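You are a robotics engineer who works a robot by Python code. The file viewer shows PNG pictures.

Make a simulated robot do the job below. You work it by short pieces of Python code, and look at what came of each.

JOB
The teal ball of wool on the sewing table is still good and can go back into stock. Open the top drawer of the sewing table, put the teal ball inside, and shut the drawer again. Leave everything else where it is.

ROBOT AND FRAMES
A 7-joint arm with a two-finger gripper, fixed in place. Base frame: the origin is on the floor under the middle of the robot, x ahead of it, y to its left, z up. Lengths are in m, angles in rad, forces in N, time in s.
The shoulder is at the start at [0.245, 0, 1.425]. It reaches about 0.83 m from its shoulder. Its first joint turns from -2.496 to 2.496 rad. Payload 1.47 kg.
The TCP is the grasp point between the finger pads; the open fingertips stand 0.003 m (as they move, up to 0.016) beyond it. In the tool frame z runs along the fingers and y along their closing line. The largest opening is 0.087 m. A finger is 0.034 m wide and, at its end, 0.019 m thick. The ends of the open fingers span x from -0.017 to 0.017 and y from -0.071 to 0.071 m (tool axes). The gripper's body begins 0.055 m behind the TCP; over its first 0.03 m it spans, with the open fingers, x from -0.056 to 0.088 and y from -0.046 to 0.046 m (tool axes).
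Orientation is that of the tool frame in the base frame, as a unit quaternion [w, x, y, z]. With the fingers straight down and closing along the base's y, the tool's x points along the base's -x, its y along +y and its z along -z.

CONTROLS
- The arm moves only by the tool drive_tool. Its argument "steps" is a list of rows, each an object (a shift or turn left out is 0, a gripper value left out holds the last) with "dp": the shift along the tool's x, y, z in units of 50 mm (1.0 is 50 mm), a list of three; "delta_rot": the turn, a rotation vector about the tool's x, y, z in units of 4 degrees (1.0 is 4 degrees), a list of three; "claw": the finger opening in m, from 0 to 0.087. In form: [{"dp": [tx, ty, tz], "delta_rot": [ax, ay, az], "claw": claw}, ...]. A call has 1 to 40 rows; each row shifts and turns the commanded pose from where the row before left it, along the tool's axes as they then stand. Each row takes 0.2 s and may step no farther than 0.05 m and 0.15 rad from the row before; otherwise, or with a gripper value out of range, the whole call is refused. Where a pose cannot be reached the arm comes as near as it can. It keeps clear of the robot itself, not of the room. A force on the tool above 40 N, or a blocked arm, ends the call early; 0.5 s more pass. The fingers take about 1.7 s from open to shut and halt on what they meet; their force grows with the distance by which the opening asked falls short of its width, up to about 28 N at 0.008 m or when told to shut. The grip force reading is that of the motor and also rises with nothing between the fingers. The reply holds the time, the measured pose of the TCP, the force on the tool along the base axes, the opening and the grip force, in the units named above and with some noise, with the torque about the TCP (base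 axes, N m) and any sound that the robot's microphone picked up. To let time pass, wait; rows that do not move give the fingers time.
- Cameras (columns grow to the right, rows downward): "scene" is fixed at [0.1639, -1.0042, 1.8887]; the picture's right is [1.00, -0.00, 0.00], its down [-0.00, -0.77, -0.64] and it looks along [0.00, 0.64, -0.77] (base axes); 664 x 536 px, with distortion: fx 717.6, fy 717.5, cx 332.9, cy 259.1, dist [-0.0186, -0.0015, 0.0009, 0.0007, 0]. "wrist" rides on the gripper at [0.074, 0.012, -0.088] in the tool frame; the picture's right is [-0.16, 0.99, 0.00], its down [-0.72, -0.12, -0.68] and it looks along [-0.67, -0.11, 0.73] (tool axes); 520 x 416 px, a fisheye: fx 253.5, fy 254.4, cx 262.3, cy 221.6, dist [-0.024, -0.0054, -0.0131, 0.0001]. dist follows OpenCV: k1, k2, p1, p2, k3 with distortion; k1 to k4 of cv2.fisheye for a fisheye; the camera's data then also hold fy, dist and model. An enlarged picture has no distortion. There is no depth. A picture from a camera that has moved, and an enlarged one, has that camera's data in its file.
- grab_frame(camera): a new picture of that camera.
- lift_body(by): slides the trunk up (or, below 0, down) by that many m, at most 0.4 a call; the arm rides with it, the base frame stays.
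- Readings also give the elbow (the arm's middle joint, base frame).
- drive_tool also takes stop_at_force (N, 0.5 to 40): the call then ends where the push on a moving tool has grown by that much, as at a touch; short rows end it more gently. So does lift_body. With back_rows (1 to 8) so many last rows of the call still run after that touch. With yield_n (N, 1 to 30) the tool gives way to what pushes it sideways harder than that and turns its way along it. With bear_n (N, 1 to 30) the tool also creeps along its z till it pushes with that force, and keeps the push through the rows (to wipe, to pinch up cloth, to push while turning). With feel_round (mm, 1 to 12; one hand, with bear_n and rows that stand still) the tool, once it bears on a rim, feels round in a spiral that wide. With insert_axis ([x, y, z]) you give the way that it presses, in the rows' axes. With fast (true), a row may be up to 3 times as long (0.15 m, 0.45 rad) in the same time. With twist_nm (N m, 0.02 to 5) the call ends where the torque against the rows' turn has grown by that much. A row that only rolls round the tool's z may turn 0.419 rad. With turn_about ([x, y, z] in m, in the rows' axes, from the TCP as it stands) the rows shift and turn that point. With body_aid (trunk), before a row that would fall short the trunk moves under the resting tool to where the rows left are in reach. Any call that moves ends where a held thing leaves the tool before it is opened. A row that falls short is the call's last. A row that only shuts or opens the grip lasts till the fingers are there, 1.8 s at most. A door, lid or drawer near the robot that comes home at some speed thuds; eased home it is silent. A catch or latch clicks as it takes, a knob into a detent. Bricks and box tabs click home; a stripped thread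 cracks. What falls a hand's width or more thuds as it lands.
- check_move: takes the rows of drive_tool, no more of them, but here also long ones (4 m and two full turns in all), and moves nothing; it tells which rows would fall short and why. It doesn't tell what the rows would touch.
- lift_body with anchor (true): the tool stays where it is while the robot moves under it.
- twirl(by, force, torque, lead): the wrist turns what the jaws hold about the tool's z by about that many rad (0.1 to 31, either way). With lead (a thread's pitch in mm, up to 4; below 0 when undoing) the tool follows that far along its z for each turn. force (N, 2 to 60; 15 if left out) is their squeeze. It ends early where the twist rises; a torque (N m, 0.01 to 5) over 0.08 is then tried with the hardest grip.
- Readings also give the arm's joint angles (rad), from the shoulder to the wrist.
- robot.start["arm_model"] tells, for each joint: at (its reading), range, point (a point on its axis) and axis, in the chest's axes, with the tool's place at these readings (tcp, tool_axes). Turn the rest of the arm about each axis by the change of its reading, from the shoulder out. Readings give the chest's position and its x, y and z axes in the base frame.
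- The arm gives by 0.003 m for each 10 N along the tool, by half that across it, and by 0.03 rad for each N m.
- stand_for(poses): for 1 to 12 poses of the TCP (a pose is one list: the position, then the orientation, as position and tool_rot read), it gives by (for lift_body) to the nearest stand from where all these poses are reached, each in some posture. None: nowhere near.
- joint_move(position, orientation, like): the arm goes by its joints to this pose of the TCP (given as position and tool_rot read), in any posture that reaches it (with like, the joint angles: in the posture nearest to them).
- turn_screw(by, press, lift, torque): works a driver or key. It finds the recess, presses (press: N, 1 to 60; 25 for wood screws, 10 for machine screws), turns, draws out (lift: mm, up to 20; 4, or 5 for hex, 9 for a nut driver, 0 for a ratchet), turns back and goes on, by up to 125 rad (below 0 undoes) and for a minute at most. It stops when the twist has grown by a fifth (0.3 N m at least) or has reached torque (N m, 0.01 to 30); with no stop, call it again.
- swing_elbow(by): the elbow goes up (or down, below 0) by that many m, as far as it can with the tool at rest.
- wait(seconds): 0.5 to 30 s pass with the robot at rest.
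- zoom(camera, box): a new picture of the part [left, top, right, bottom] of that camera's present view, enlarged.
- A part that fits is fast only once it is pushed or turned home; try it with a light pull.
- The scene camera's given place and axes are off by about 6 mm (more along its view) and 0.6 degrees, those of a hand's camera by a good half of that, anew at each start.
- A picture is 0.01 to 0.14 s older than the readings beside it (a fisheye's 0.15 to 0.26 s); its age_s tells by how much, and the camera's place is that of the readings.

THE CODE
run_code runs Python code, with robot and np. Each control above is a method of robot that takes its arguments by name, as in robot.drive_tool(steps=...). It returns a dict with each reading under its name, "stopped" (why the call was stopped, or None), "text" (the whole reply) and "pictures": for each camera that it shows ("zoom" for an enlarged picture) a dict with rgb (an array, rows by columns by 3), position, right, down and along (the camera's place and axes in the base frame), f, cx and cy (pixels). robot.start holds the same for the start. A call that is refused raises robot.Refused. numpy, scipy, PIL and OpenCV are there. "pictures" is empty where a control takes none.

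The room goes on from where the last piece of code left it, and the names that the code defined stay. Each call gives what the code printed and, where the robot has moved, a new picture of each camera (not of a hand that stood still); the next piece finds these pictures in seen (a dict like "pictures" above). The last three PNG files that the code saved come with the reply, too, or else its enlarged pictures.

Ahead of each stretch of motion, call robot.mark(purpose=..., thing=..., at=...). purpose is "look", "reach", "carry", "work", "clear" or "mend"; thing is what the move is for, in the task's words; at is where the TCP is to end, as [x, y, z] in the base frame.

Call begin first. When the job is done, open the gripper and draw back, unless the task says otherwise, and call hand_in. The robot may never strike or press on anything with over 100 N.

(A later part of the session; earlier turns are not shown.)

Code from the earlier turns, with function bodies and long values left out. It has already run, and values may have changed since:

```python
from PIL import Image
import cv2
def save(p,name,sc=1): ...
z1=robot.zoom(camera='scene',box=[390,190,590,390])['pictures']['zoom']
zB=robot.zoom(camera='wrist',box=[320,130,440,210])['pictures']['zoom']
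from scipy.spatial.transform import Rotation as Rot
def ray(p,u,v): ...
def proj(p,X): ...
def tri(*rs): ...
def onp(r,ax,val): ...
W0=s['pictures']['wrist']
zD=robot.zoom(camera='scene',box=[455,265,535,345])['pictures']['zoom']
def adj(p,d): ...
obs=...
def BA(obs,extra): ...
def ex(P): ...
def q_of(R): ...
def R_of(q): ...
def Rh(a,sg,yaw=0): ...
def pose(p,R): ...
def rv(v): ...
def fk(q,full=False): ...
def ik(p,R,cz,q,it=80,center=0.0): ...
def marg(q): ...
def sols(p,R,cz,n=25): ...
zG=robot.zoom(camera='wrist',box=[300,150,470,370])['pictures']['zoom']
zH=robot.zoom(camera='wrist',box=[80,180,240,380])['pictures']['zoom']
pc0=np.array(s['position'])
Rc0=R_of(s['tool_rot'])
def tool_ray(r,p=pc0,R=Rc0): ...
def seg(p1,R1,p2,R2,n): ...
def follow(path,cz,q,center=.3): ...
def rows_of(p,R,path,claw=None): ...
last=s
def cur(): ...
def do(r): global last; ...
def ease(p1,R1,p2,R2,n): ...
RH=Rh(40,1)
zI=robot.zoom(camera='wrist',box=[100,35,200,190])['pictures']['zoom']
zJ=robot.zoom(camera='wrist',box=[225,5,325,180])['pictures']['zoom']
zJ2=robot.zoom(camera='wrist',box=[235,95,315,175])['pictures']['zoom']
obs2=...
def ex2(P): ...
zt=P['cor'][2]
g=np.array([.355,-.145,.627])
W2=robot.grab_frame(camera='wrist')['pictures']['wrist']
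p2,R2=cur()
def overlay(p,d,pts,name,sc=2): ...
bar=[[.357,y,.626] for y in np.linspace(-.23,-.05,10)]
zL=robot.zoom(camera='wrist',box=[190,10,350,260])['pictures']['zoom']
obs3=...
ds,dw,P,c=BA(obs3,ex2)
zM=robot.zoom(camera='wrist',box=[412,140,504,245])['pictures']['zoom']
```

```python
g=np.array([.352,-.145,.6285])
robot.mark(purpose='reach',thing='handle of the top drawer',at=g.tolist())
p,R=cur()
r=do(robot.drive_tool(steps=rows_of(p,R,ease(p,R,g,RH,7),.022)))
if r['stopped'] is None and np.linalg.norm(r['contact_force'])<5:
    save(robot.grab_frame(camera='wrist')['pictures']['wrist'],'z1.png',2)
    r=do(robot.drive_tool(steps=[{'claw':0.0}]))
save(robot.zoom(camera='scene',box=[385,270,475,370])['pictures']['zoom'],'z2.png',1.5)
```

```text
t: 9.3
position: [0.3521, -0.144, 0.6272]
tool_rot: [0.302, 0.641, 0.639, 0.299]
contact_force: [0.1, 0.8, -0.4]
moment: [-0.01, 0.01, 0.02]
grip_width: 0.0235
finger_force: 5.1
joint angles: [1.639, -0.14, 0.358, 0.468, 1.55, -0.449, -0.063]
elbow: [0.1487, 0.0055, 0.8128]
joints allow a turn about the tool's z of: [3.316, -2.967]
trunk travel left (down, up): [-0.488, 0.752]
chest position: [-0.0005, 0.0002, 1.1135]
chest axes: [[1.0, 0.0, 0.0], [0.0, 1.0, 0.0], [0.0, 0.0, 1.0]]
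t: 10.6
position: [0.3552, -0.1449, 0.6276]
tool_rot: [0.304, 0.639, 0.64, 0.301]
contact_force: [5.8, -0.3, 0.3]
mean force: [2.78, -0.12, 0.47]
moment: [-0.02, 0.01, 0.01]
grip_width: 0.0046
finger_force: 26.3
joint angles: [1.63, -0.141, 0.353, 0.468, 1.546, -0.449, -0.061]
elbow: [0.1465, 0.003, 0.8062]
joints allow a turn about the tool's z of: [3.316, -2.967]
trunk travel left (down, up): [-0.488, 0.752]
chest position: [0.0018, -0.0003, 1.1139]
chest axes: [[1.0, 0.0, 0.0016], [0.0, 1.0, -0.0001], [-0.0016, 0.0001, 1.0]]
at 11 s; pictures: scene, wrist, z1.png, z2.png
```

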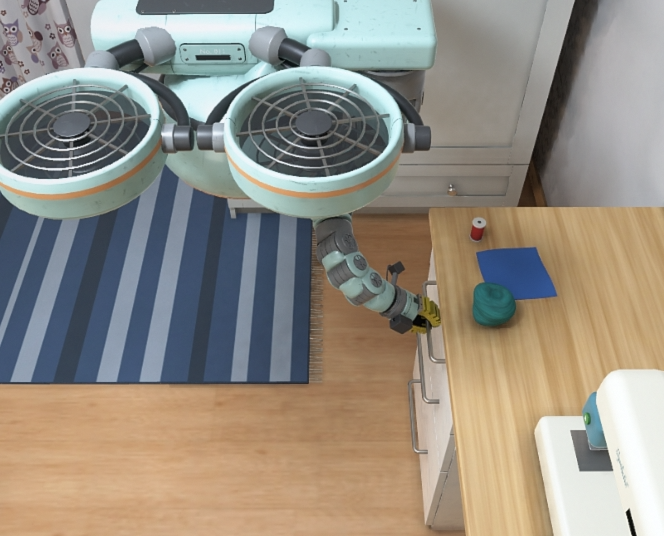

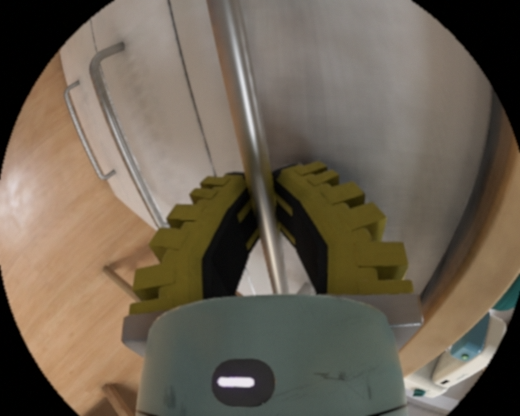

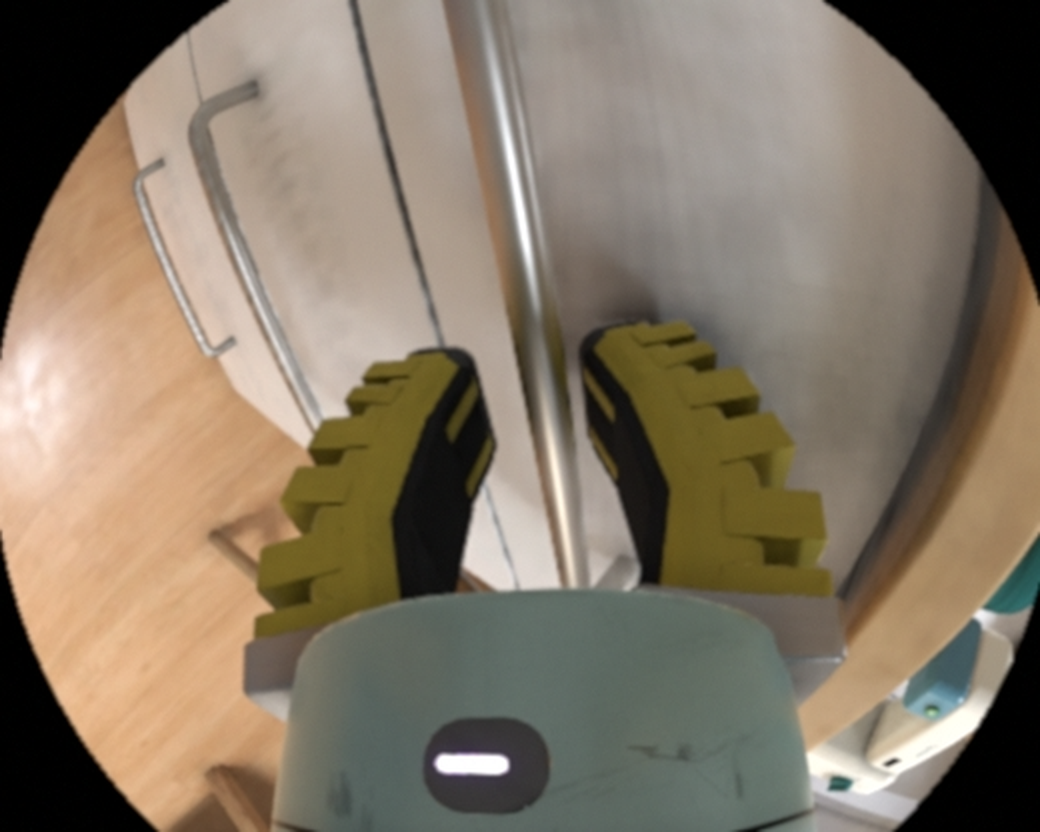

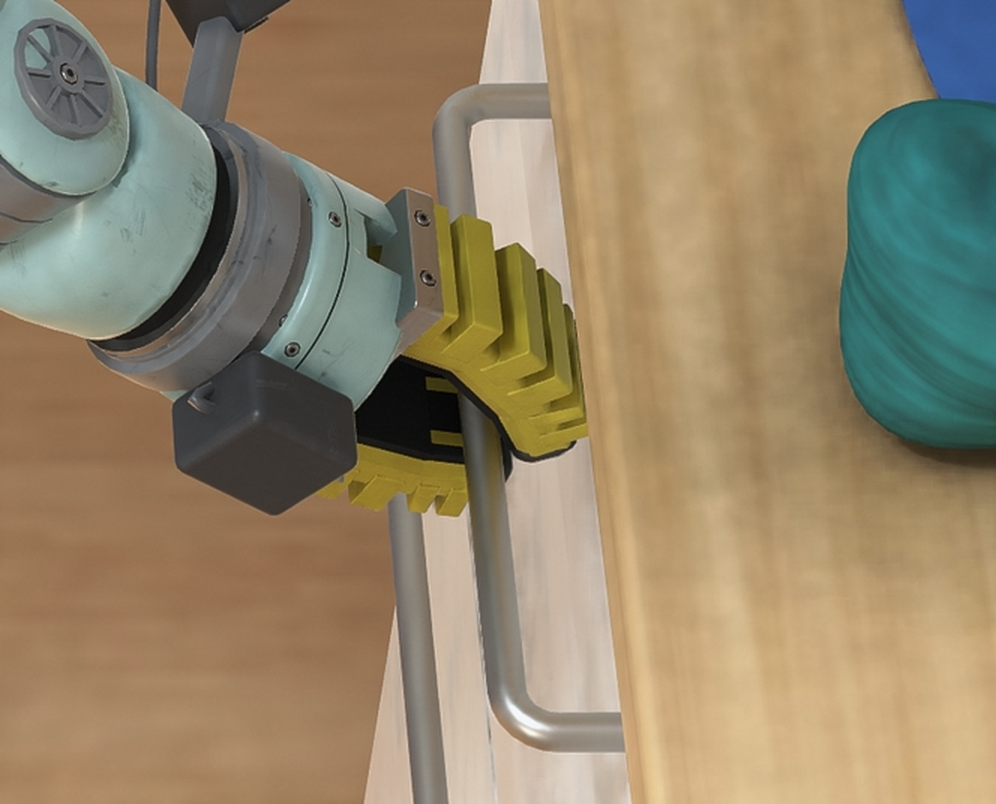

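```python
p,R=cur();p_shut=p.copy();R_shut=R.copy()
tgt=p+[-.23,0,0]
pa=ease(p,R,tgt,R,24)
ck=robot.check_move(steps=rows_of(p,R,pa+seg(tgt,R,tgt-R[:,2]*.035,Rh(46,1),3)));print(ck['text'])
if 'every row' in ck['text']:
    robot.mark(purpose='work',thing='top drawer of the sewing table',at=tgt.tolist())
    r=do(robot.drive_tool(steps=rows_of(p,R,pa)))
```

```text
every row is in reach
t: 15.8
position: [0.1234, -0.1448, 0.6274]
tool_rot: [0.302, 0.641, 0.639, 0.3]
contact_force: [3.2, -0.1, -15.1]
moment: [-0.05, -0.03, -0.03]
grip_width: 0.0015
finger_force: 25.6
joint angles: [1.798, 0.054, 0.501, 0.182, 1.576, -0.665, -0.908]
elbow: [0.0571, -0.0429, 0.847]
joints allow a turn about the tool's z of: [3.84, -2.094]
trunk travel left (down, up): [-0.488, 0.752]
chest position: [0.0004, -0.0004, 1.1136]
chest axes: [[1.0, 0.0, 0.0002], [0.0, 1.0, 0.0005], [-0.0002, -0.0005, 1.0]]
at 16 s; pictures: scene, wrist
```

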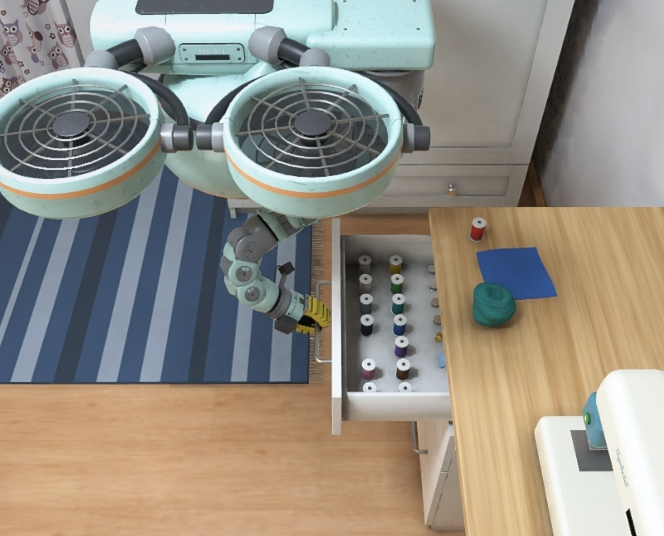

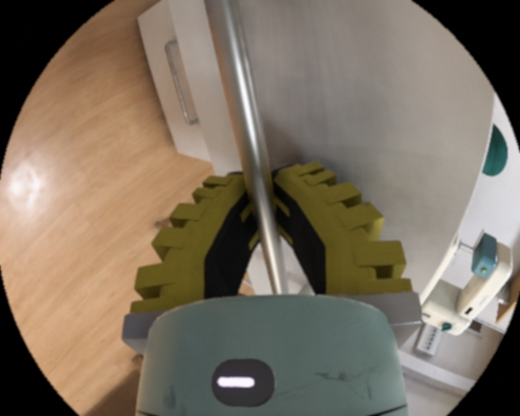

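```python
zN=robot.zoom(camera='scene',box=[320,215,470,435])['pictures']['zoom']
zO=robot.zoom(camera='scene',box=[380,290,470,400])['pictures']['zoom']
zP=robot.zoom(camera='scene',box=[350,225,460,320])['pictures']['zoom']
save(zN,'z1.png',2);save(zO,'z2.png',1.5);save(zP,'z3.png',1.5)
```

```text
at 16 s; pictures: z1.png, z2.png, z3.png
```

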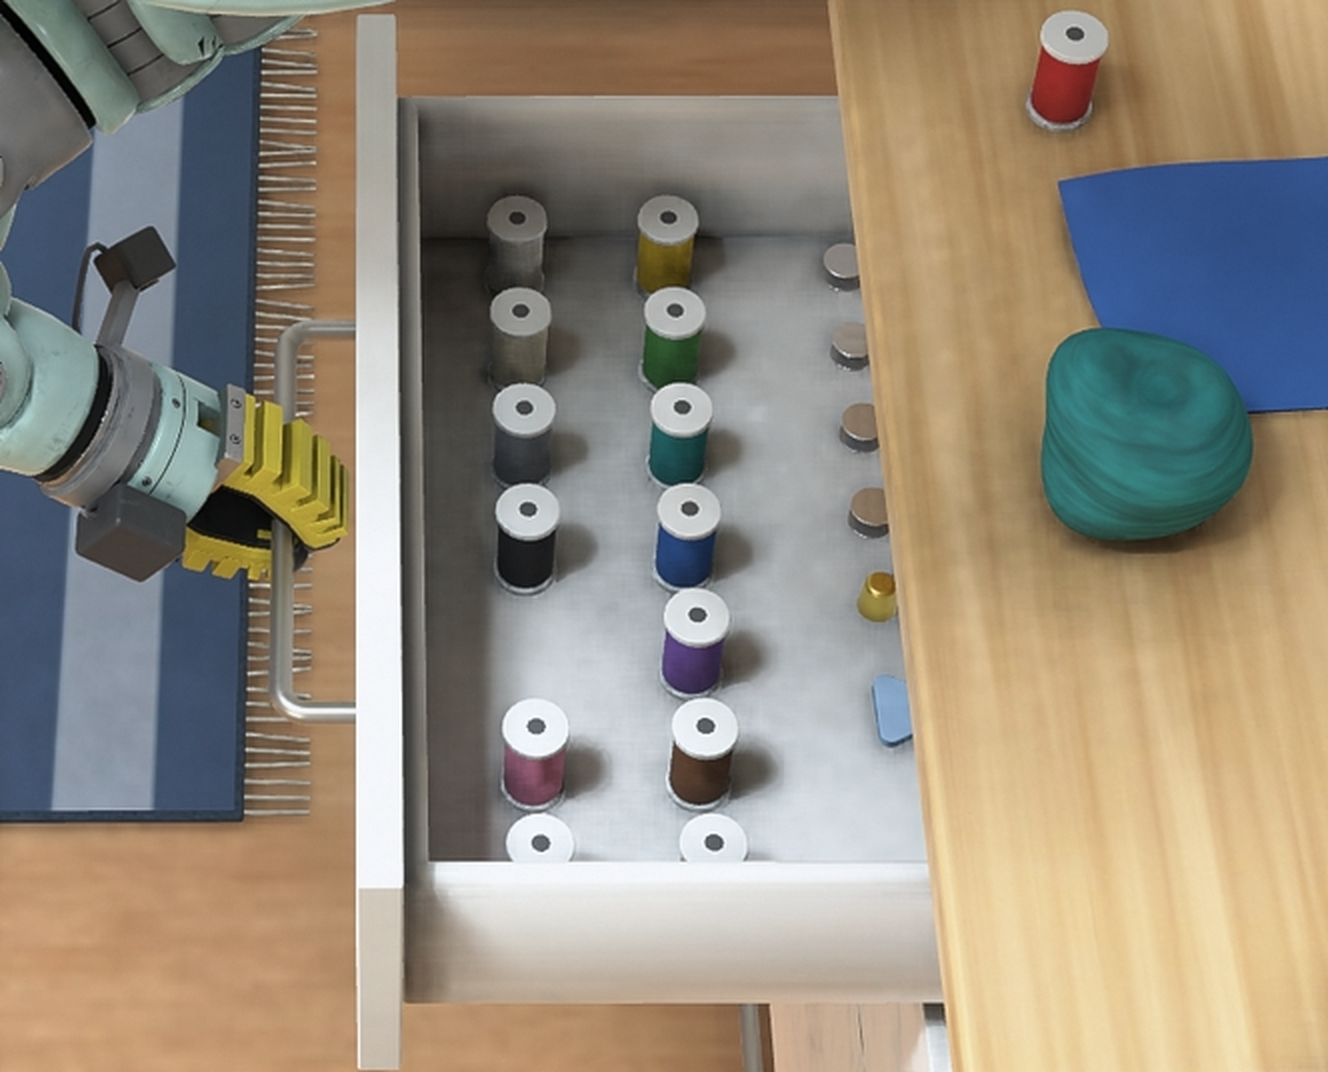

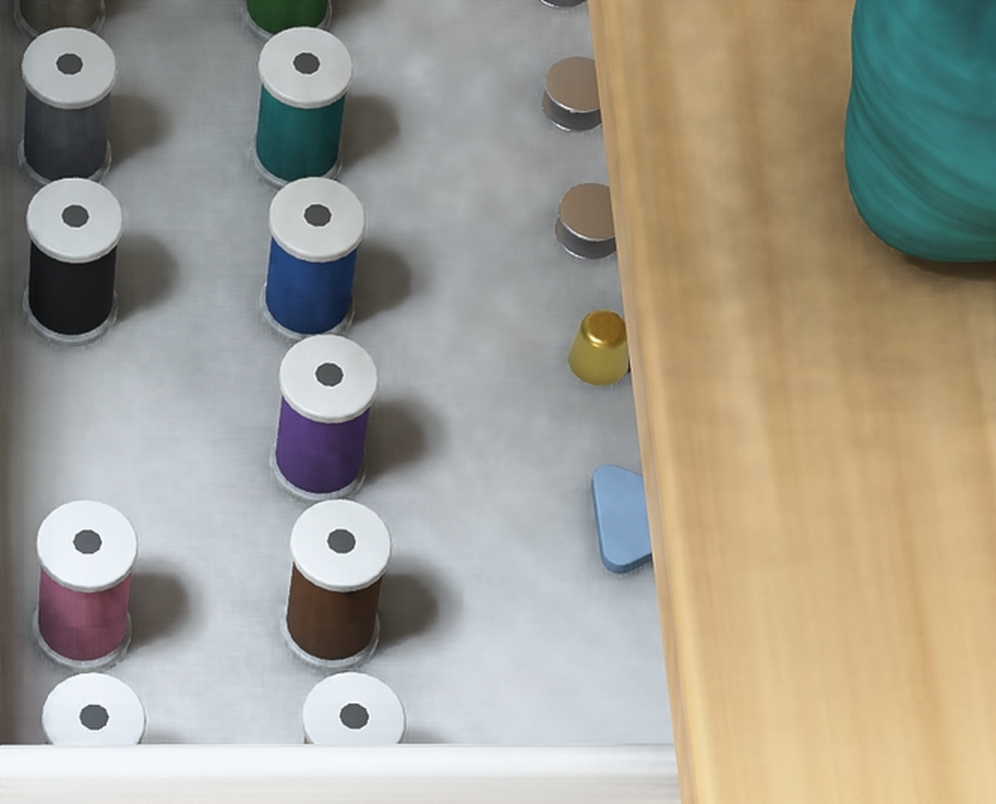

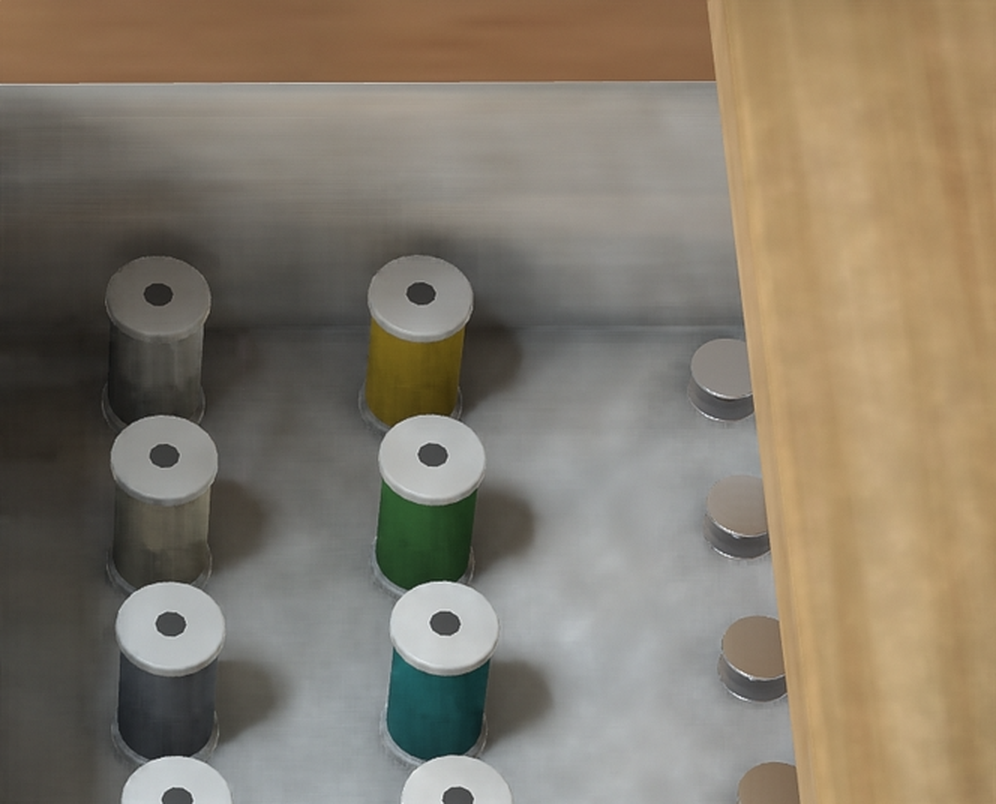

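```python
zn=adj(zN,ds)
def S(u,v,ax,val): return onp(ray(zn,u/2,v/2),ax,val)
print('front top',S(378,15,2,.706),S(380,888,2,.706),S(358,888,2,.706),S(402,888,2,.706))
yn=S(380,888,2,.706)[1];yf=S(378,15,2,.706)[1];yc=(yn+yf)/2
print('front bottom',S(380,1069,1,yn),yc)
for zz in (.66,.67,.68,.69):
    a=S(600,96,2,zz);b=S(600,882,2,zz);print(zz,'side tops',a,b,(a[1]+b[1])/2,S(600,862,2,zz),'bottom',S(600,1003,1,b[1]),'floor',S(600,237,1,2*yc-S(600,862,2,zz)[1]))
for zf in (.575,):
    for n,uv in dict(a0=(517,218),a3=(528,509),a5=(536,726),a6=(540,843),b0=(668,218),b3=(689,509),b4=(697,614),b5=(705,726),b6=(714,843)).items(): print(n,S(*uv,2,zf+.05))
    for n,uv in dict(bob0=(841,275),bob3=(868,520),thimble=(877,606),ch1=(875,685),ch2=(886,744),b5base=(699,782),edge=(905,650)).items(): print(n,S(*uv,2,zf))
p,R=cur()
for d in (.04,.08,.12,.16):
  for a in (40,45,50,55):
    print(d,a,robot.check_move(steps=rows_of(p,R,seg(p,R,p-[d,0,0],Rh(a,1),10)))['text'])
```

```text
front top [0.1594 0.0772 0.706 ] [ 0.1598 -0.3687  0.706 ] [ 0.1514 -0.3687  0.706 ] [ 0.1681 -0.3687  0.706 ]
front bottom [ 0.1592 -0.3687  0.551 ] -0.14574001536516645
0.66 side tops [0.2628 0.0676 0.66  ] [ 0.246  -0.3416  0.66  ] -0.13698477924166252 [ 0.2464 -0.3328  0.66  ] bottom [ 0.2508 -0.3416  0.5558] floor [0.265  0.0413 0.5877]
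0.67 side tops [0.262  0.0589 0.67  ] [ 0.2454 -0.347   0.67  ] -0.14403332441214478 [ 0.2457 -0.3383  0.67  ] bottom [ 0.25   -0.347   0.5666] floor [0.2656 0.0468 0.5809]
0.68 side tops [0.2612 0.0502 0.68  ] [ 0.2447 -0.3524  0.68  ] -0.15108186958262676 [ 0.2451 -0.3437  0.68  ] bottom [ 0.2493 -0.3524  0.5775] floor [0.2661 0.0522 0.5741]
0.69 side tops [0.2604 0.0415 0.69  ] [ 0.244  -0.3578  0.69  ] -0.1581304147531088 [ 0.2444 -0.3492  0.69  ] bottom [ 0.2486 -0.3578  0.5883] floor [0.2666 0.0577 0.5673]
a0 [0.2239 0.0229 0.625 ]
a3 [ 0.2244 -0.1409  0.625 ]
a5 [ 0.2247 -0.2501  0.625 ]
a6 [ 0.2247 -0.305   0.625 ]
b0 [0.2943 0.0226 0.625 ]
b3 [ 0.2947 -0.1411  0.625 ]
b4 [ 0.295  -0.1952  0.625 ]
b5 [ 0.2951 -0.2503  0.625 ]
b6 [ 0.2955 -0.3051  0.625 ]
bob0 [0.3802 0.0277 0.575 ]
bob3 [ 0.3805 -0.1133  0.575 ]
thimble [ 0.3804 -0.1593  0.575 ]
ch1 [ 0.3758 -0.2     0.575 ]
ch2 [ 0.3779 -0.2296  0.575 ]
b5base [ 0.2961 -0.2481  0.575 ]
edge [ 0.3906 -0.1822  0.575 ]
0.04 40 every row is in reach
0.04 45 every row is in reach
0.04 50 every row is in reach
0.04 55 every row is in reach
0.08 40 would fall short: row 9, 10 (row 9: the arm would meet the robot's body; short by 0.008 m and 0.0 rad; no clear posture reaches the last pose from here; it does with the tool turned by [0.0, 0.262, 0.0] rad about the base axes; with body_aid the robot looks for a place from which the rows are in reach)
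0.08 45 every row is in reach
0.08 50 every row is in reach
0.08 55 every row is in reach
0.12 40 would fall short: row 6, 7, 8, 9, 10 (row 6: the arm would meet the robot's body; short by 0.012 m and 0.0 rad; no clear posture reaches the last pose from here; it does with the tool turned by [0.0, 0.262, 0.0] rad about the base axes; with body_aid the robot looks for a place from which the rows are in reach)
0.12 45 would fall short: row 7, 8, 9, 10 (row 7: the arm would meet the robot's body; short by 0.013 m and 0.017 rad; no clear posture reaches the last pose from here; it does with the tool turned by [0.0, 0.262, 0.0] rad about the base axes; with body_aid the robot looks for a place from which the rows are in reach)
0.12 50 would fall short: row 8, 9, 10 (row 8: the arm would meet the robot's body; short by 0.004 m and 0.0 rad; no clear posture reaches the last pose from here; it does with the tool turned by [0.0, 0.262, 0.0] rad about the base axes; with body_aid the robot looks for a place from which the rows are in reach)
0.12 55 every row is in reach
0.16 40 would fall short: row 5, 6, 7, 8, 9, 10 (row 5: the arm would meet the robot's body; short by 0.016 m and 0.0 rad; no clear posture reaches the last pose from here; it does with the tool turned by [0.0, 0.524, 0.0] rad about the base axes; with body_aid the robot looks for a place from which the rows are in reach)
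0.16 45 would fall short: row 5, 6, 7, 8, 9, 10 (row 5: the arm would meet the robot's body; short by 0.011 m and 0.0 rad; no clear posture reaches the last pose from here; it does with the tool turned by [0.0, 0.524, 0.0] rad about the base axes; with body_aid the robot looks for a place from which the rows are in reach)
0.16 50 would fall short: row 6, 7, 8, 9, 10 (row 6: the arm would meet the robot's body; short by 0.016 m and 0.017 rad; no clear posture reaches the last pose from here; it does with the tool turned by [0.0, 0.262, 0.0] rad about the base axes; with body_aid the robot looks for a place from which the rows are in reach)
0.16 55 would fall short: row 7, 8, 9, 10 (row 7: the arm would meet the robot's body; short by 0.017 m and 0.035 rad; no clear posture reaches the last pose from here; it does with the tool turned by [0.0, 0.262, 0.0] rad about the base axes; with body_aid the robot looks for a place from which the rows are in reach)
at 16 s; pictures: scene, wrist
```

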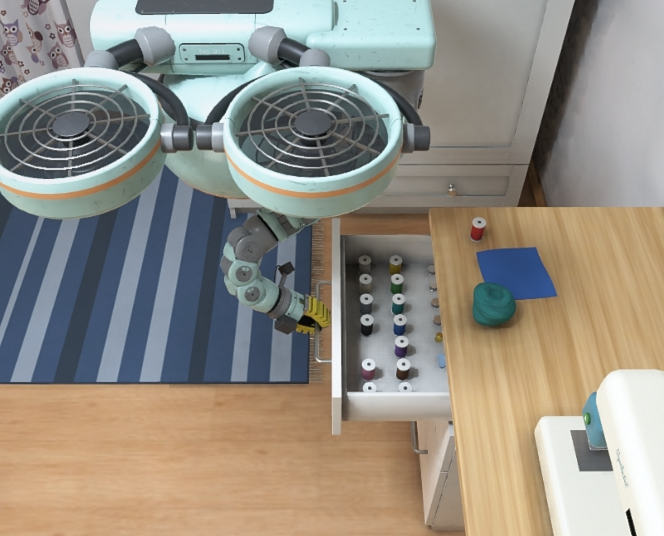

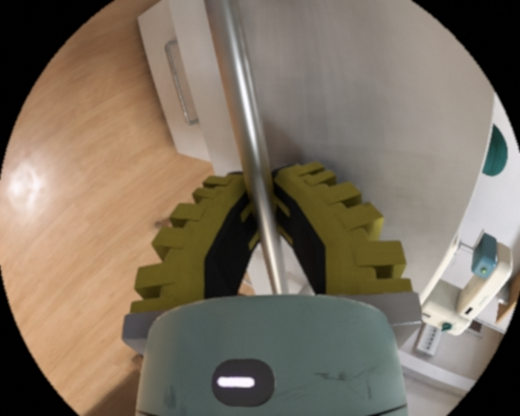

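```python
print('table back',onp(ray(adj(zJ,dw),940/2,400/2),2,.736))
p,R=cur()
for d in (.10,.12,.14):
  for a in (45,50,55,58):
    e=p-[d,0,0];Ra=Rh(a,1);b=e-Ra[:,2]*.03
    st=robot.stand_for(poses=[pose(p,R),pose(e,Ra),pose(b,Rh(a+5,1))])['text']
    t1=robot.check_move(steps=rows_of(p,R,seg(p,R,e,Ra,10)+seg(e,Ra,b,Rh(a+5,1),3)))['text']
    print(d,a,st,'|',t1[:130])
```

```text
table back [ 0.8929 -0.1459  0.736 ]
0.1 45 by: None | would fall short: row 8, 9, 10 (row 8: the arm would meet the robot's body; short by 0.004 m and 0.0 rad; no clear posture reaches
0.1 50 by: 0.0 | every row is in reach
0.1 55 by: 0.0 | every row is in reach
0.1 58 by: 0.0 | every row is in reach
0.12 45 by: None | would fall short: row 7, 8, 9, 10 (row 7: the arm would meet the robot's body; short by 0.013 m and 0.017 rad; no clear posture re
0.12 50 by: None | would fall short: row 8, 9, 10 (row 8: the arm would meet the robot's body; short by 0.004 m and 0.0 rad; no clear posture reaches
0.12 55 by: 0.0 | every row is in reach
0.12 58 by: 0.0 | every row is in reach
0.14 45 by: None | would fall short: row 6, 7, 8, 9, 10 (row 6: the arm would meet the robot's body; short by 0.014 m and 0.017 rad; no clear posture
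0.14 50 by: None | would fall short: row 7, 8, 9, 10 (row 7: the arm would meet the robot's body; short by 0.015 m and 0.017 rad; no clear posture re
0.14 55 by: None | would fall short: row 8, 9, 10 (row 8: the arm would meet the robot's body; short by 0.007 m and 0.017 rad; no clear posture reach
0.14 58 by: None | would fall short: row 9, 10, 13 (row 9: the arm would meet the robot's body; short by 0.006 m and 0.017 rad; no clear posture reac
at 16 s; pictures: scene, wrist
```

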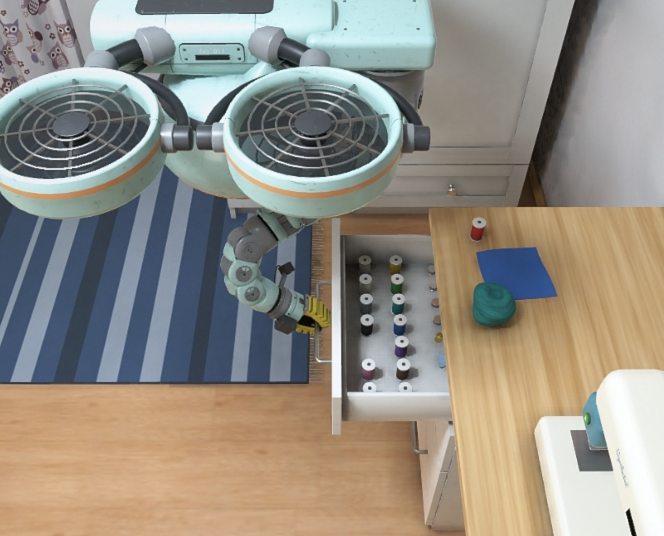

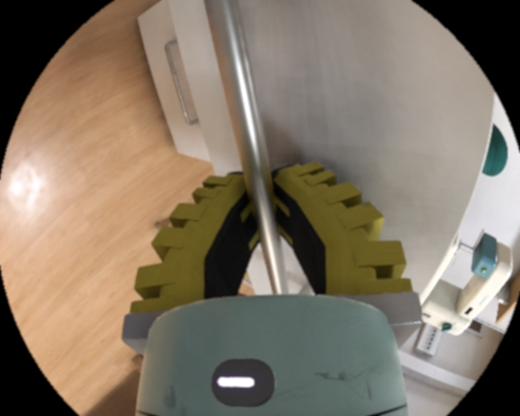

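```python
p,R=cur();tgt=p+[-.12,0,-.0015]
robot.mark(purpose='work',thing='top drawer of the sewing table',at=tgt.tolist())
r=do(robot.drive_tool(steps=rows_of(p,R,seg(p,R,tgt,Rh(55,1),24)),stop_at_force=14))
zN=robot.zoom(camera='scene',box=[270,215,470,435])['pictures']['zoom']
save(zN,'z1.png',2)
```

```text
t: 21.0
position: [0.0071, -0.1441, 0.6257]
tool_rot: [0.216, 0.671, 0.677, 0.213]
contact_force: [5.0, 0.1, -14.5]
moment: [0.08, -0.08, -0.06]
grip_width: 0.001
finger_force: 24.2
joint angles: [2.061, 0.248, 0.41, 0.08, 0.759, -0.632, -1.299]
elbow: [0.0151, -0.1009, 0.8812]
joints allow a turn about the tool's z of: [0.0, -0.698]
trunk travel left (down, up): [-0.488, 0.752]
chest position: [0.0013, 0.0003, 1.1129]
chest axes: [[1.0, 0.0, 0.0012], [0.0, 1.0, 0.0005], [-0.0012, -0.0005, 1.0]]
at 21 s; pictures: scene, wrist, z1.png
```

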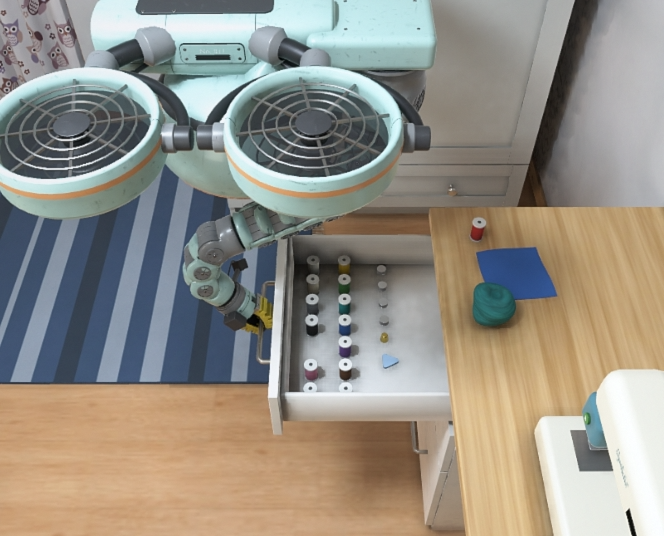

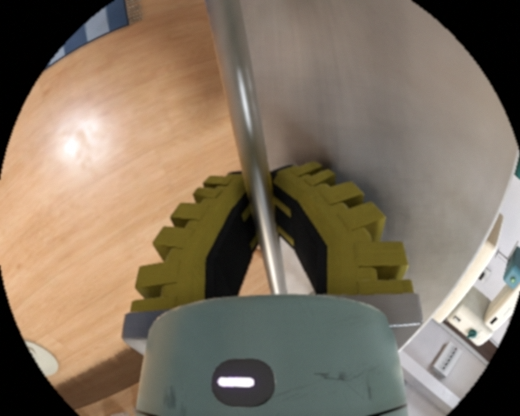

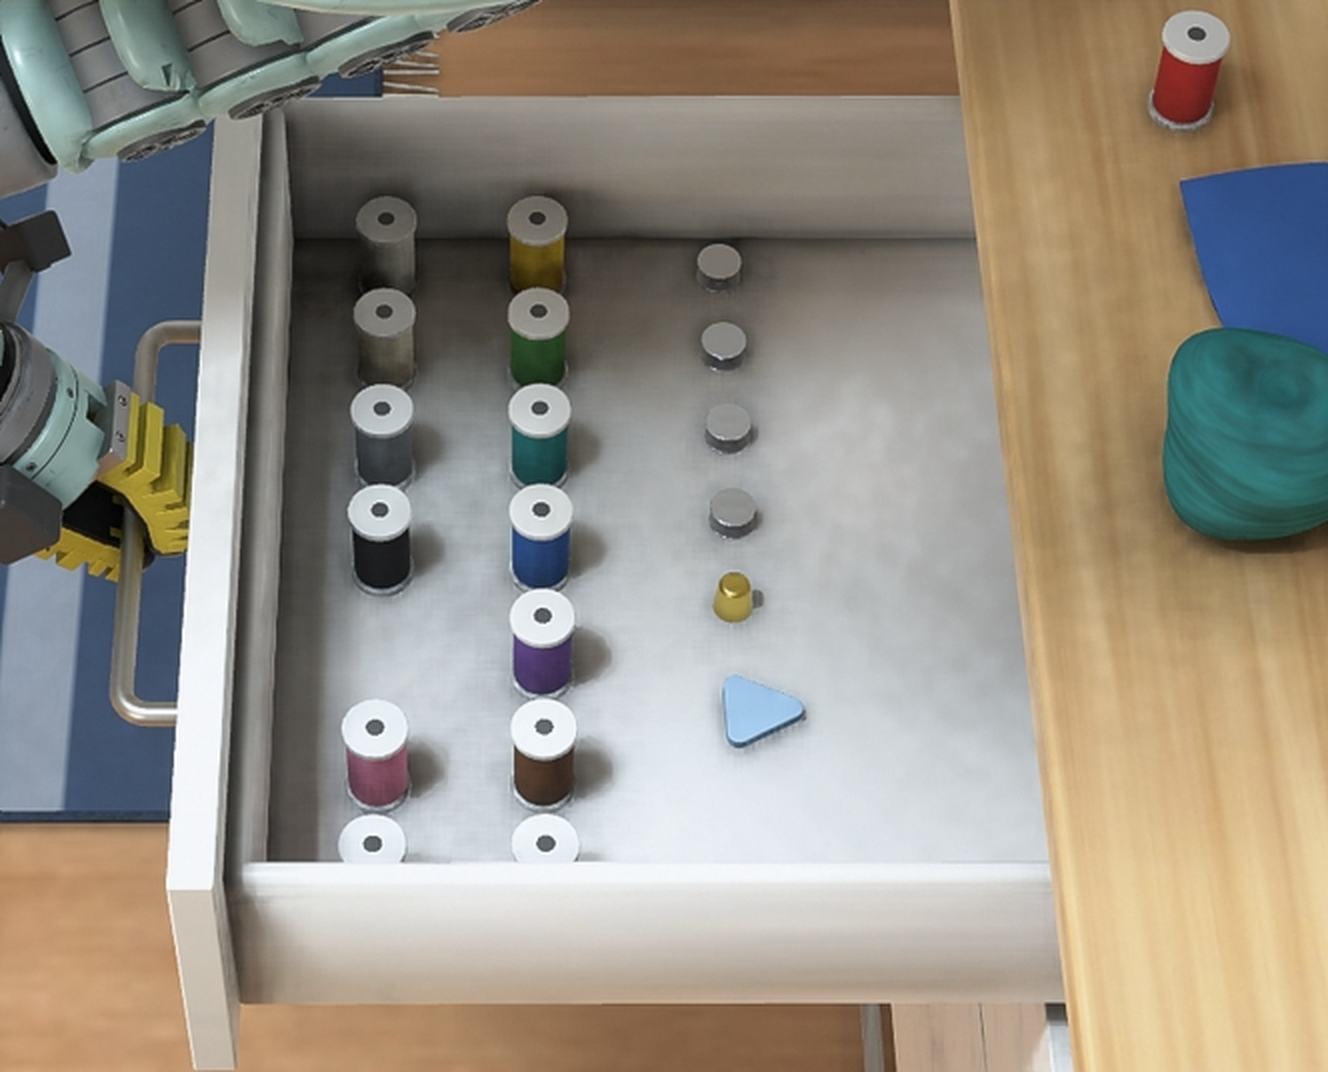

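```python
zn=adj(zN,ds)
for n,uv in dict(bob0=(718,275),bob3=(732,520),thimble=(732,606),chtip=(805,713)).items(): print(n,S(*uv,2,.579))
p_open,R_open=cur();q_open=np.array(last['joint angles'])
def tealmask(p):
    im=cv2.GaussianBlur(p['rgb'],(0,0),1).astype(int);r,g_,b=im[...,0],im[...,1],im[...,2]
    m=((g_>r+6)&(b<g_+22)&(g_>1.2*r)).astype(np.uint8)
    m=cv2.morphologyEx(m,cv2.MORPH_OPEN,np.ones((5,5),np.uint8))
    n,l,st,_=cv2.connectedComponentsWithStats(m);m=(l==1+np.argmax(st[1:,4])).astype(np.uint8)
    return m
def contour(p):
    c=max(cv2.findContours(tealmask(p),cv2.RETR_EXTERNAL,cv2.CHAIN_APPROX_NONE)[0],key=len)[:,0];return c
views=[(zD,ds),(zJ2,dw),(zM,dw)]
xs=np.arange(.39,.53,.002);ys=np.arange(-.28,-.13,.002);zs=np.arange(.736,.83,.002)
V=np.stack(np.meshgrid(xs,ys,zs,indexing='ij'),-1).reshape(-1,3)
def hull(views):
    K=V
    for p_,d in views:
        m=tealmask(p_);uv=np.round(proj(adj(p_,d),K)).astype(int)
        ok=(uv[:,0]>=0)&(uv[:,0]<m.shape[1])&(uv[:,1]>=0)&(uv[:,1]<m.shape[0]);K=K[ok];uv=uv[ok]
        K=K[m[uv[:,1],uv[:,0]]>0]
    return K
def rep(K):
    print(K.mean(0),K.min(0),K.max(0))
    for a in range(0,180,15):
        u=np.array([np.cos(np.radians(a)),np.sin(np.radians(a)),0]);t=K@u;print(a,round(np.ptp(t)+.001,3),end='; ')
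    ims=[]
    for z in (.746,.756,.766,.776,.786,.796):
        im=np.zeros((len(ys),len(xs)),np.uint8)+40;k=K[np.abs(K[:,2]-z)<.001]
        im[np.round((k[:,1]-ys[0])/.002).astype(int),np.round((k[:,0]-xs[0])/.002).astype(int)]=255;im[:,0]=128;ims.append(im[::-1])
    Image.fromarray(np.vstack([np.hstack(ims[:3]),np.hstack(ims[3:])])).resize((210*4,150*4),0).save('z2.png')
K=hull(views);rep(K)
```

```text
bob0 [0.2629 0.025  0.579 ]
bob3 [ 0.2636 -0.1156  0.579 ]
thimble [ 0.2616 -0.1615  0.579 ]
chtip [ 0.2909 -0.2163  0.579 ]
[ 0.4589 -0.2062  0.7732] [ 0.418 -0.254  0.742] [ 0.508 -0.16   0.814]
0 0.091; 15 0.096; 30 0.096; 45 0.093; 60 0.087; 75 0.091; 90 0.095; 105 0.101; 120 0.1; 135 0.096; 150 0.091; 165 0.087;
at 21 s; pictures: z2.png
```

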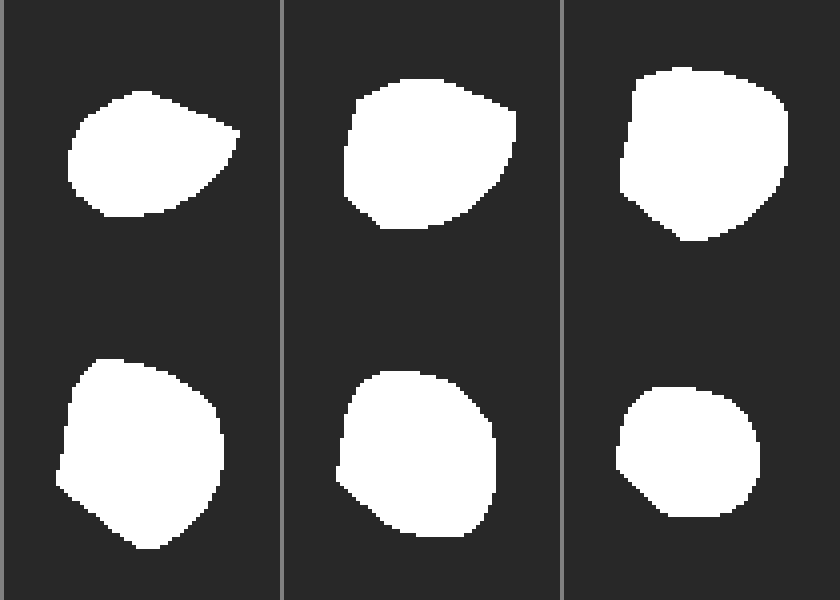

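```python
def tp(p_,uv,pp,RR,x=.015): return onp(tool_ray(ray(adj(p_,dw),*uv),pp,RR),0,x)[1:]
print('open')
for uv in [(160,478),(312,210),(366,141)]: print(tp(zG,np.array(uv)/2,pc0,Rc0))
for uv in [(822,442),(660,184),(614,123)]: print(tp(zH,np.array(uv)/2,pc0,Rc0))
print('.036')
for uv in [(505,745),(492,650),(517,528),(553,462),(822,722),(836,610),(803,492),(768,432)]: print(tp(W2,np.array(uv)/2.5-.5,p2,R2))
Wc=robot.grab_frame(camera='wrist')['pictures']['wrist']
# rectified finger profiles
def rect(p_,pp,RR,x=.015):
    yy,zz=np.meshgrid(np.arange(-.09,.09,.0003),np.arange(-.07,.03,.0003))
    X=pp+np.stack([np.full(yy.size,x),yy.ravel(),zz.ravel()],1)@RR.T
    uv=proj(adj(p_,dw),X).astype(np.float32).reshape(*yy.shape,2)
    im=cv2.remap(p_['rgb'],uv[...,0],uv[...,1],cv2.INTER_CUBIC)
    im=(255*(im/255.)**.7).astype(np.uint8)
    for k in range(0,19): im[:,min(int(k*.01/.0003),im.shape[1]-1)]//=2
    for k in range(0,10): im[int(k*.01/.0003)]//=2
    im[int(.07/.0003)]=(255,0,0);im[:,300]=(255,0,0)
    return im
save(np.vstack([rect(W0,pc0,Rc0),rect(W2,p2,R2),rect(Wc,p_open,R_open)]),'z1.png',1.3)
```

```text
open
[ 0.0198 -0.0487]
[ 0.0454 -0.0138]
[ 0.0569 -0.0007]
[-0.0189 -0.049 ]
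[-0.0447 -0.0154]
[-0.0552 -0.0029]
.036
[-0.0199 -0.0514]
[-0.0241 -0.037 ]
[-0.0248 -0.0126]
[-0.0212  0.0048]
[ 0.0157 -0.0514]
[ 0.0201 -0.0355]
[ 0.0199 -0.0114]
[0.0169 0.0064]
at 21 s; pictures: z1.png
```

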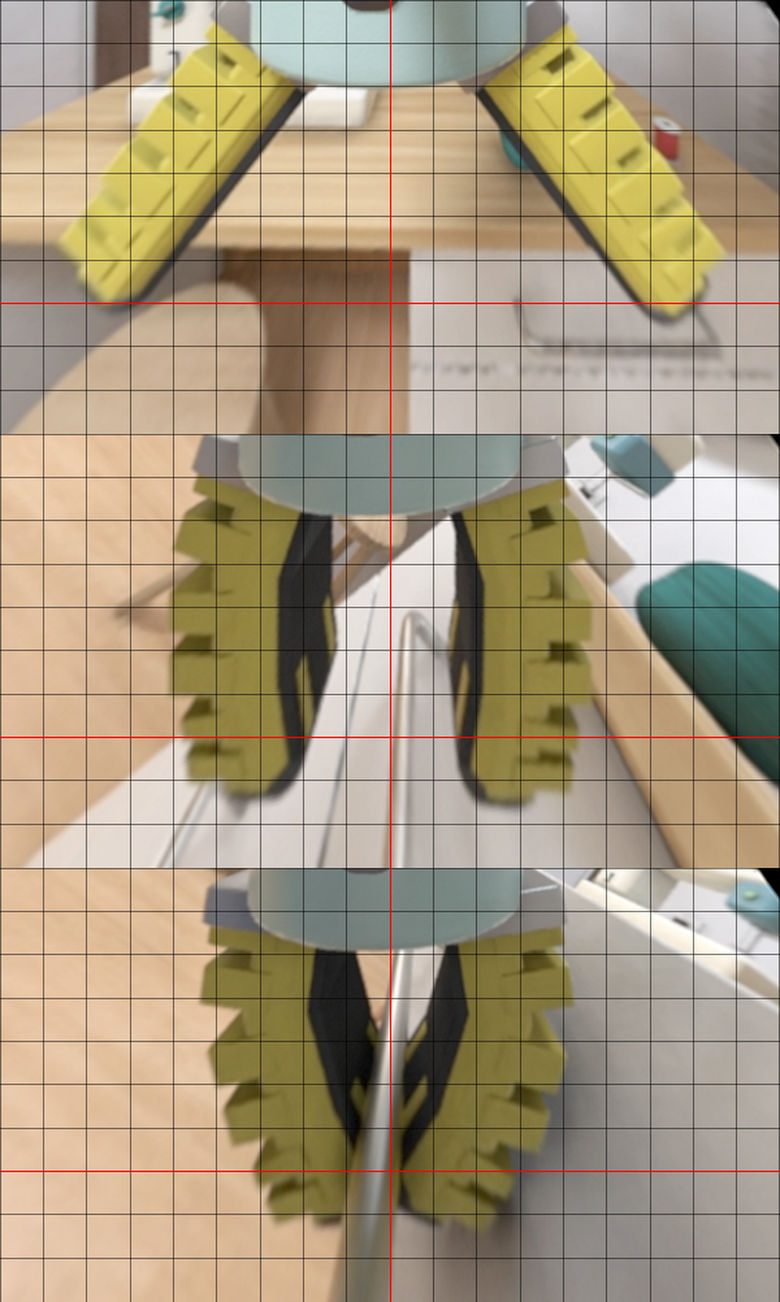

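```python
def Rg(tilt,roll):
    # fingers lean toward +x by tilt; roll 0 closes along x (camera at +y), 90 closes along y (camera at -x)
    return Rh(90-tilt,1)@Rot.from_euler('z',-roll,degrees=True).as_matrix()
print(Rg(0,90).round(2))
for tilt in (10,15,20):
  for roll in (0,45,90):
    R=Rg(tilt,roll)
    pts=[[.44,-.205,.84],[.461,-.205,.767],[.455,-.205,.80],[.29,-.13,.79],[.33,-.12,.61]]
    print(tilt,roll,robot.stand_for(poses=[pose(x,R) for x in pts])['text'],robot.stand_for(poses=[pose(x,R) for x in pts[:4]])['text'])
p,R=cur()
b=p-R[:,2]*.032-R[:,1]*.003
pa=seg(p,R,b,Rh(61,1),5)
print(b,robot.check_move(steps=rows_of(p,R,pa))['text'])
for up in (.12,.14,.16,.18,.2):
  for roll in (0,45,90):
    R_=Rg(15,roll);o=np.array([0,0,up]);pp=[b+o]+[np.array(x) for x in pts]
    path=seg(pp[0],Rh(61,1),pp[1],R_,14)
    for i in range(1,5): path+=seg(pp[i],R_,pp[i+1],R_,5)
    qs,es=follow(path,1.113+up,q_open)
    print(up,roll,es.round(3).max(),np.where(es>.002)[0],qs[18].round(2),qs[-1].round(2))
```

```text
[[-1.  0.  0.]
 [ 0.  1.  0.]
 [-0.  0. -1.]]
10 0 by: None by: 0.2
10 45 by: None by: 0.2
10 90 by: None by: 0.2
15 0 by: None by: 0.2
15 45 by: None by: 0.2
15 90 by: None by: 0.2
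20 0 by: None by: 0.2
20 45 by: None by: 0.2
20 90 by: None by: 0.2
[-0.0138 -0.1441  0.6501] every row is in reach
0.12 0 0.055 [ 6  7  8  9 10 11 12 13 24 25 26 27 28 29 30 31 32] [ 0.19  0.27  0.51 -0.25  1.65 -0.28 -1.04] [ 0.2   0.01  0.22 -0.22  2.61 -0.4  -1.44]
0.12 45 0.055 [ 6  7  8  9 10 11 12 13 24 25 26 27 28 29 30 31 32] [ 0.17  0.27  0.51 -0.25  1.64 -0.28 -1.8 ] [ 0.1  -0.    0.23 -0.22  2.64 -0.41 -2.13]
0.12 90 0.059 [ 7  8  9 10 11 12 13 24 25 26 27 28 29 30 31 32] [ 0.11  0.26  0.54 -0.24  1.61 -0.3  -2.5 ] [-0.18 -0.04  0.24 -0.22  2.73 -0.43 -2.67]
0.14 0 0.056 [ 6  7  8  9 10 11 12 24 25 26 27 28 29 30 31] [ 0.21  0.25  0.47 -0.23  1.71 -0.28 -1.  ] [ 0.41 -0.01  0.2  -0.15  2.55 -0.32 -1.49]
0.14 45 0.056 [ 6  7  8  9 10 11 12 24 25 26 27 28 29 30 31] [ 0.19  0.24  0.48 -0.23  1.7  -0.29 -1.76] [ 0.25 -0.03  0.21 -0.14  2.59 -0.34 -2.14]
0.14 90 0.0 [] [ 1.06  0.3  -0.13 -0.09  0.11 -0.13 -0.97] [ 1.85 -0.01 -0.19  0.12 -0.25 -0.18 -1.63]
0.16 0 0.051 [ 6  7  8  9 10 11 12 25 26 27 28 29 30 33] [ 0.24  0.22  0.43 -0.21  1.75 -0.28 -0.96] [ 0.3  -0.09  0.22 -0.01  2.46 -0.25 -1.1 ]
0.16 45 0.051 [ 7  8  9 10 11 12 25 26 27 28 29 30 33] [ 0.22  0.22  0.44 -0.2   1.74 -0.28 -1.71] [ 0.3  -0.09  0.22 -0.01  2.46 -0.25 -1.88]
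0.16 90 0.005 [33] [ 1.03  0.27 -0.1  -0.06  0.18 -0.14 -1.06] [ 1.22 -0.05  0.03  0.22  0.48 -0.23 -1.57]
0.18 0 0.051 [ 7  8  9 10 11 12 25 26 27 28 29 30 33] [ 0.31  0.2   0.37 -0.17  1.75 -0.26 -0.89] [ 0.58 -0.09  0.17  0.03  2.39 -0.18 -1.3 ]
0.18 45 0.051 [ 7  8  9 10 11 12 25 26 27 28 29 30 33] [ 0.28  0.2   0.39 -0.17  1.74 -0.27 -1.64] [ 0.57 -0.09  0.17  0.03  2.4  -0.19 -2.09]
0.18 90 0.026 [33] [ 0.99  0.24 -0.06 -0.03  0.25 -0.16 -1.13] [ 1.1  -0.07  0.05  0.24  0.48 -0.23 -1.45]
0.2 0 0.048 [ 7  8  9 10 11 26 27 28 29 32 33] [ 0.46  0.19  0.29 -0.11  1.58 -0.22 -0.69] [ 0.55 -0.05  0.12 -0.06  2.76 -0.23 -1.74]
0.2 45 0.048 [ 7  8  9 10 11 26 27 28 29 32 33] [ 0.42  0.18  0.31 -0.11  1.6  -0.23 -1.46] [ 0.55 -0.05  0.13 -0.06  2.76 -0.23 -2.53]
0.2 90 0.042 [32 33] [ 0.95  0.21 -0.03  0.01  0.32 -0.18 -1.18] [ 1.11 -0.03  0.03  0.17  0.49 -0.17 -1.54]
at 21 s; pictures: scene, wrist
```

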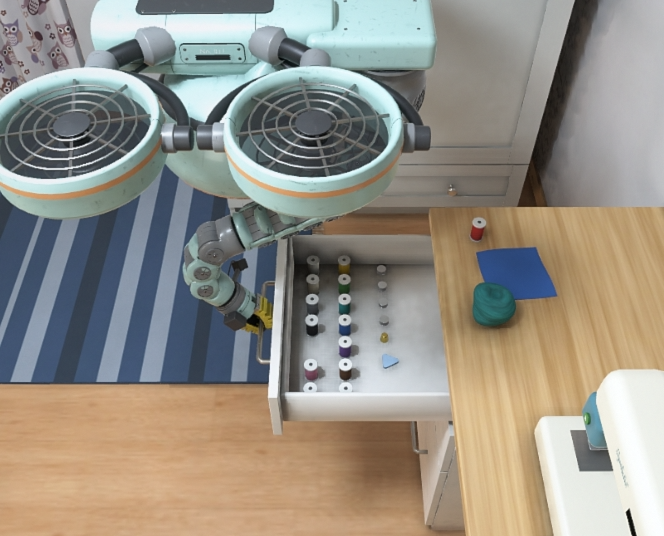

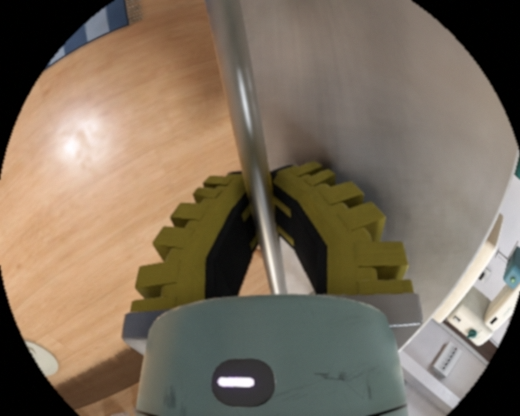

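```python
for up in (.12,.14,.15,.17):
  for roll in (0,45,90):
    R_=Rg(15,roll);o=np.array([0,0,up]);pp=[b]+[np.array(x)-o for x in pts]
    path=seg(p,R,b,Rh(61,1),3)+seg(pp[0],Rh(61,1),pp[1],R_,15)
    for i in range(1,5): path+=seg(pp[i],R_,pp[i+1],R_,5)
    print(up,roll,robot.check_move(steps=rows_of(p,R,path))['text'][:260])
```

```text
0.12 0 would fall short: row 14, 31, 32, 33 (row 14: joint 3, 4 at its end (1 is at the shoulder); short by 0.022 m and 0.017 rad; another posture of the arm reaches the last pose; with body_aid the robot looks for a place from which the rows are in reach)
0.12 45 would fall short: row 31, 32, 33 (row 31: joint 3, 4 at its end (1 is at the shoulder); short by 0.012 m and 0.0 rad; another posture of the arm reaches the last pose; with body_aid the robot looks for a place from which the rows are in reach)
0.12 90 would fall short: row 31, 32, 33 (row 31: joint 3, 4 at its end (1 is at the shoulder); short by 0.012 m and 0.0 rad; another posture of the arm reaches the last pose; with body_aid the robot looks for a place from which the rows are in reach)
0.14 0 would fall short: row 32, 33 (row 32: joint 3, 4 at its end (1 is at the shoulder); short by 0.008 m and 0.0 rad; another posture of the arm reaches the last pose; with body_aid the robot looks for a place from which the rows are in reach)
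0.14 45 would fall short: row 32, 33 (row 32: joint 3, 4 at its end (1 is at the shoulder); short by 0.009 m and 0.0 rad; another posture of the arm reaches the last pose; with body_aid the robot looks for a place from which the rows are in reach)
0.14 90 would fall short: row 32, 33 (row 32: joint 3, 4 at its end (1 is at the shoulder); short by 0.009 m and 0.0 rad; another posture of the arm reaches the last pose; with body_aid the robot looks for a place from which the rows are in reach)
0.15 0 every row is in reach
0.15 45 every row is in reach
0.15 90 every row is in reach
0.17 0 every row is in reach
0.17 45 every row is in reach
0.17 90 every row is in reach
at 21 s; pictures: scene, wrist
```

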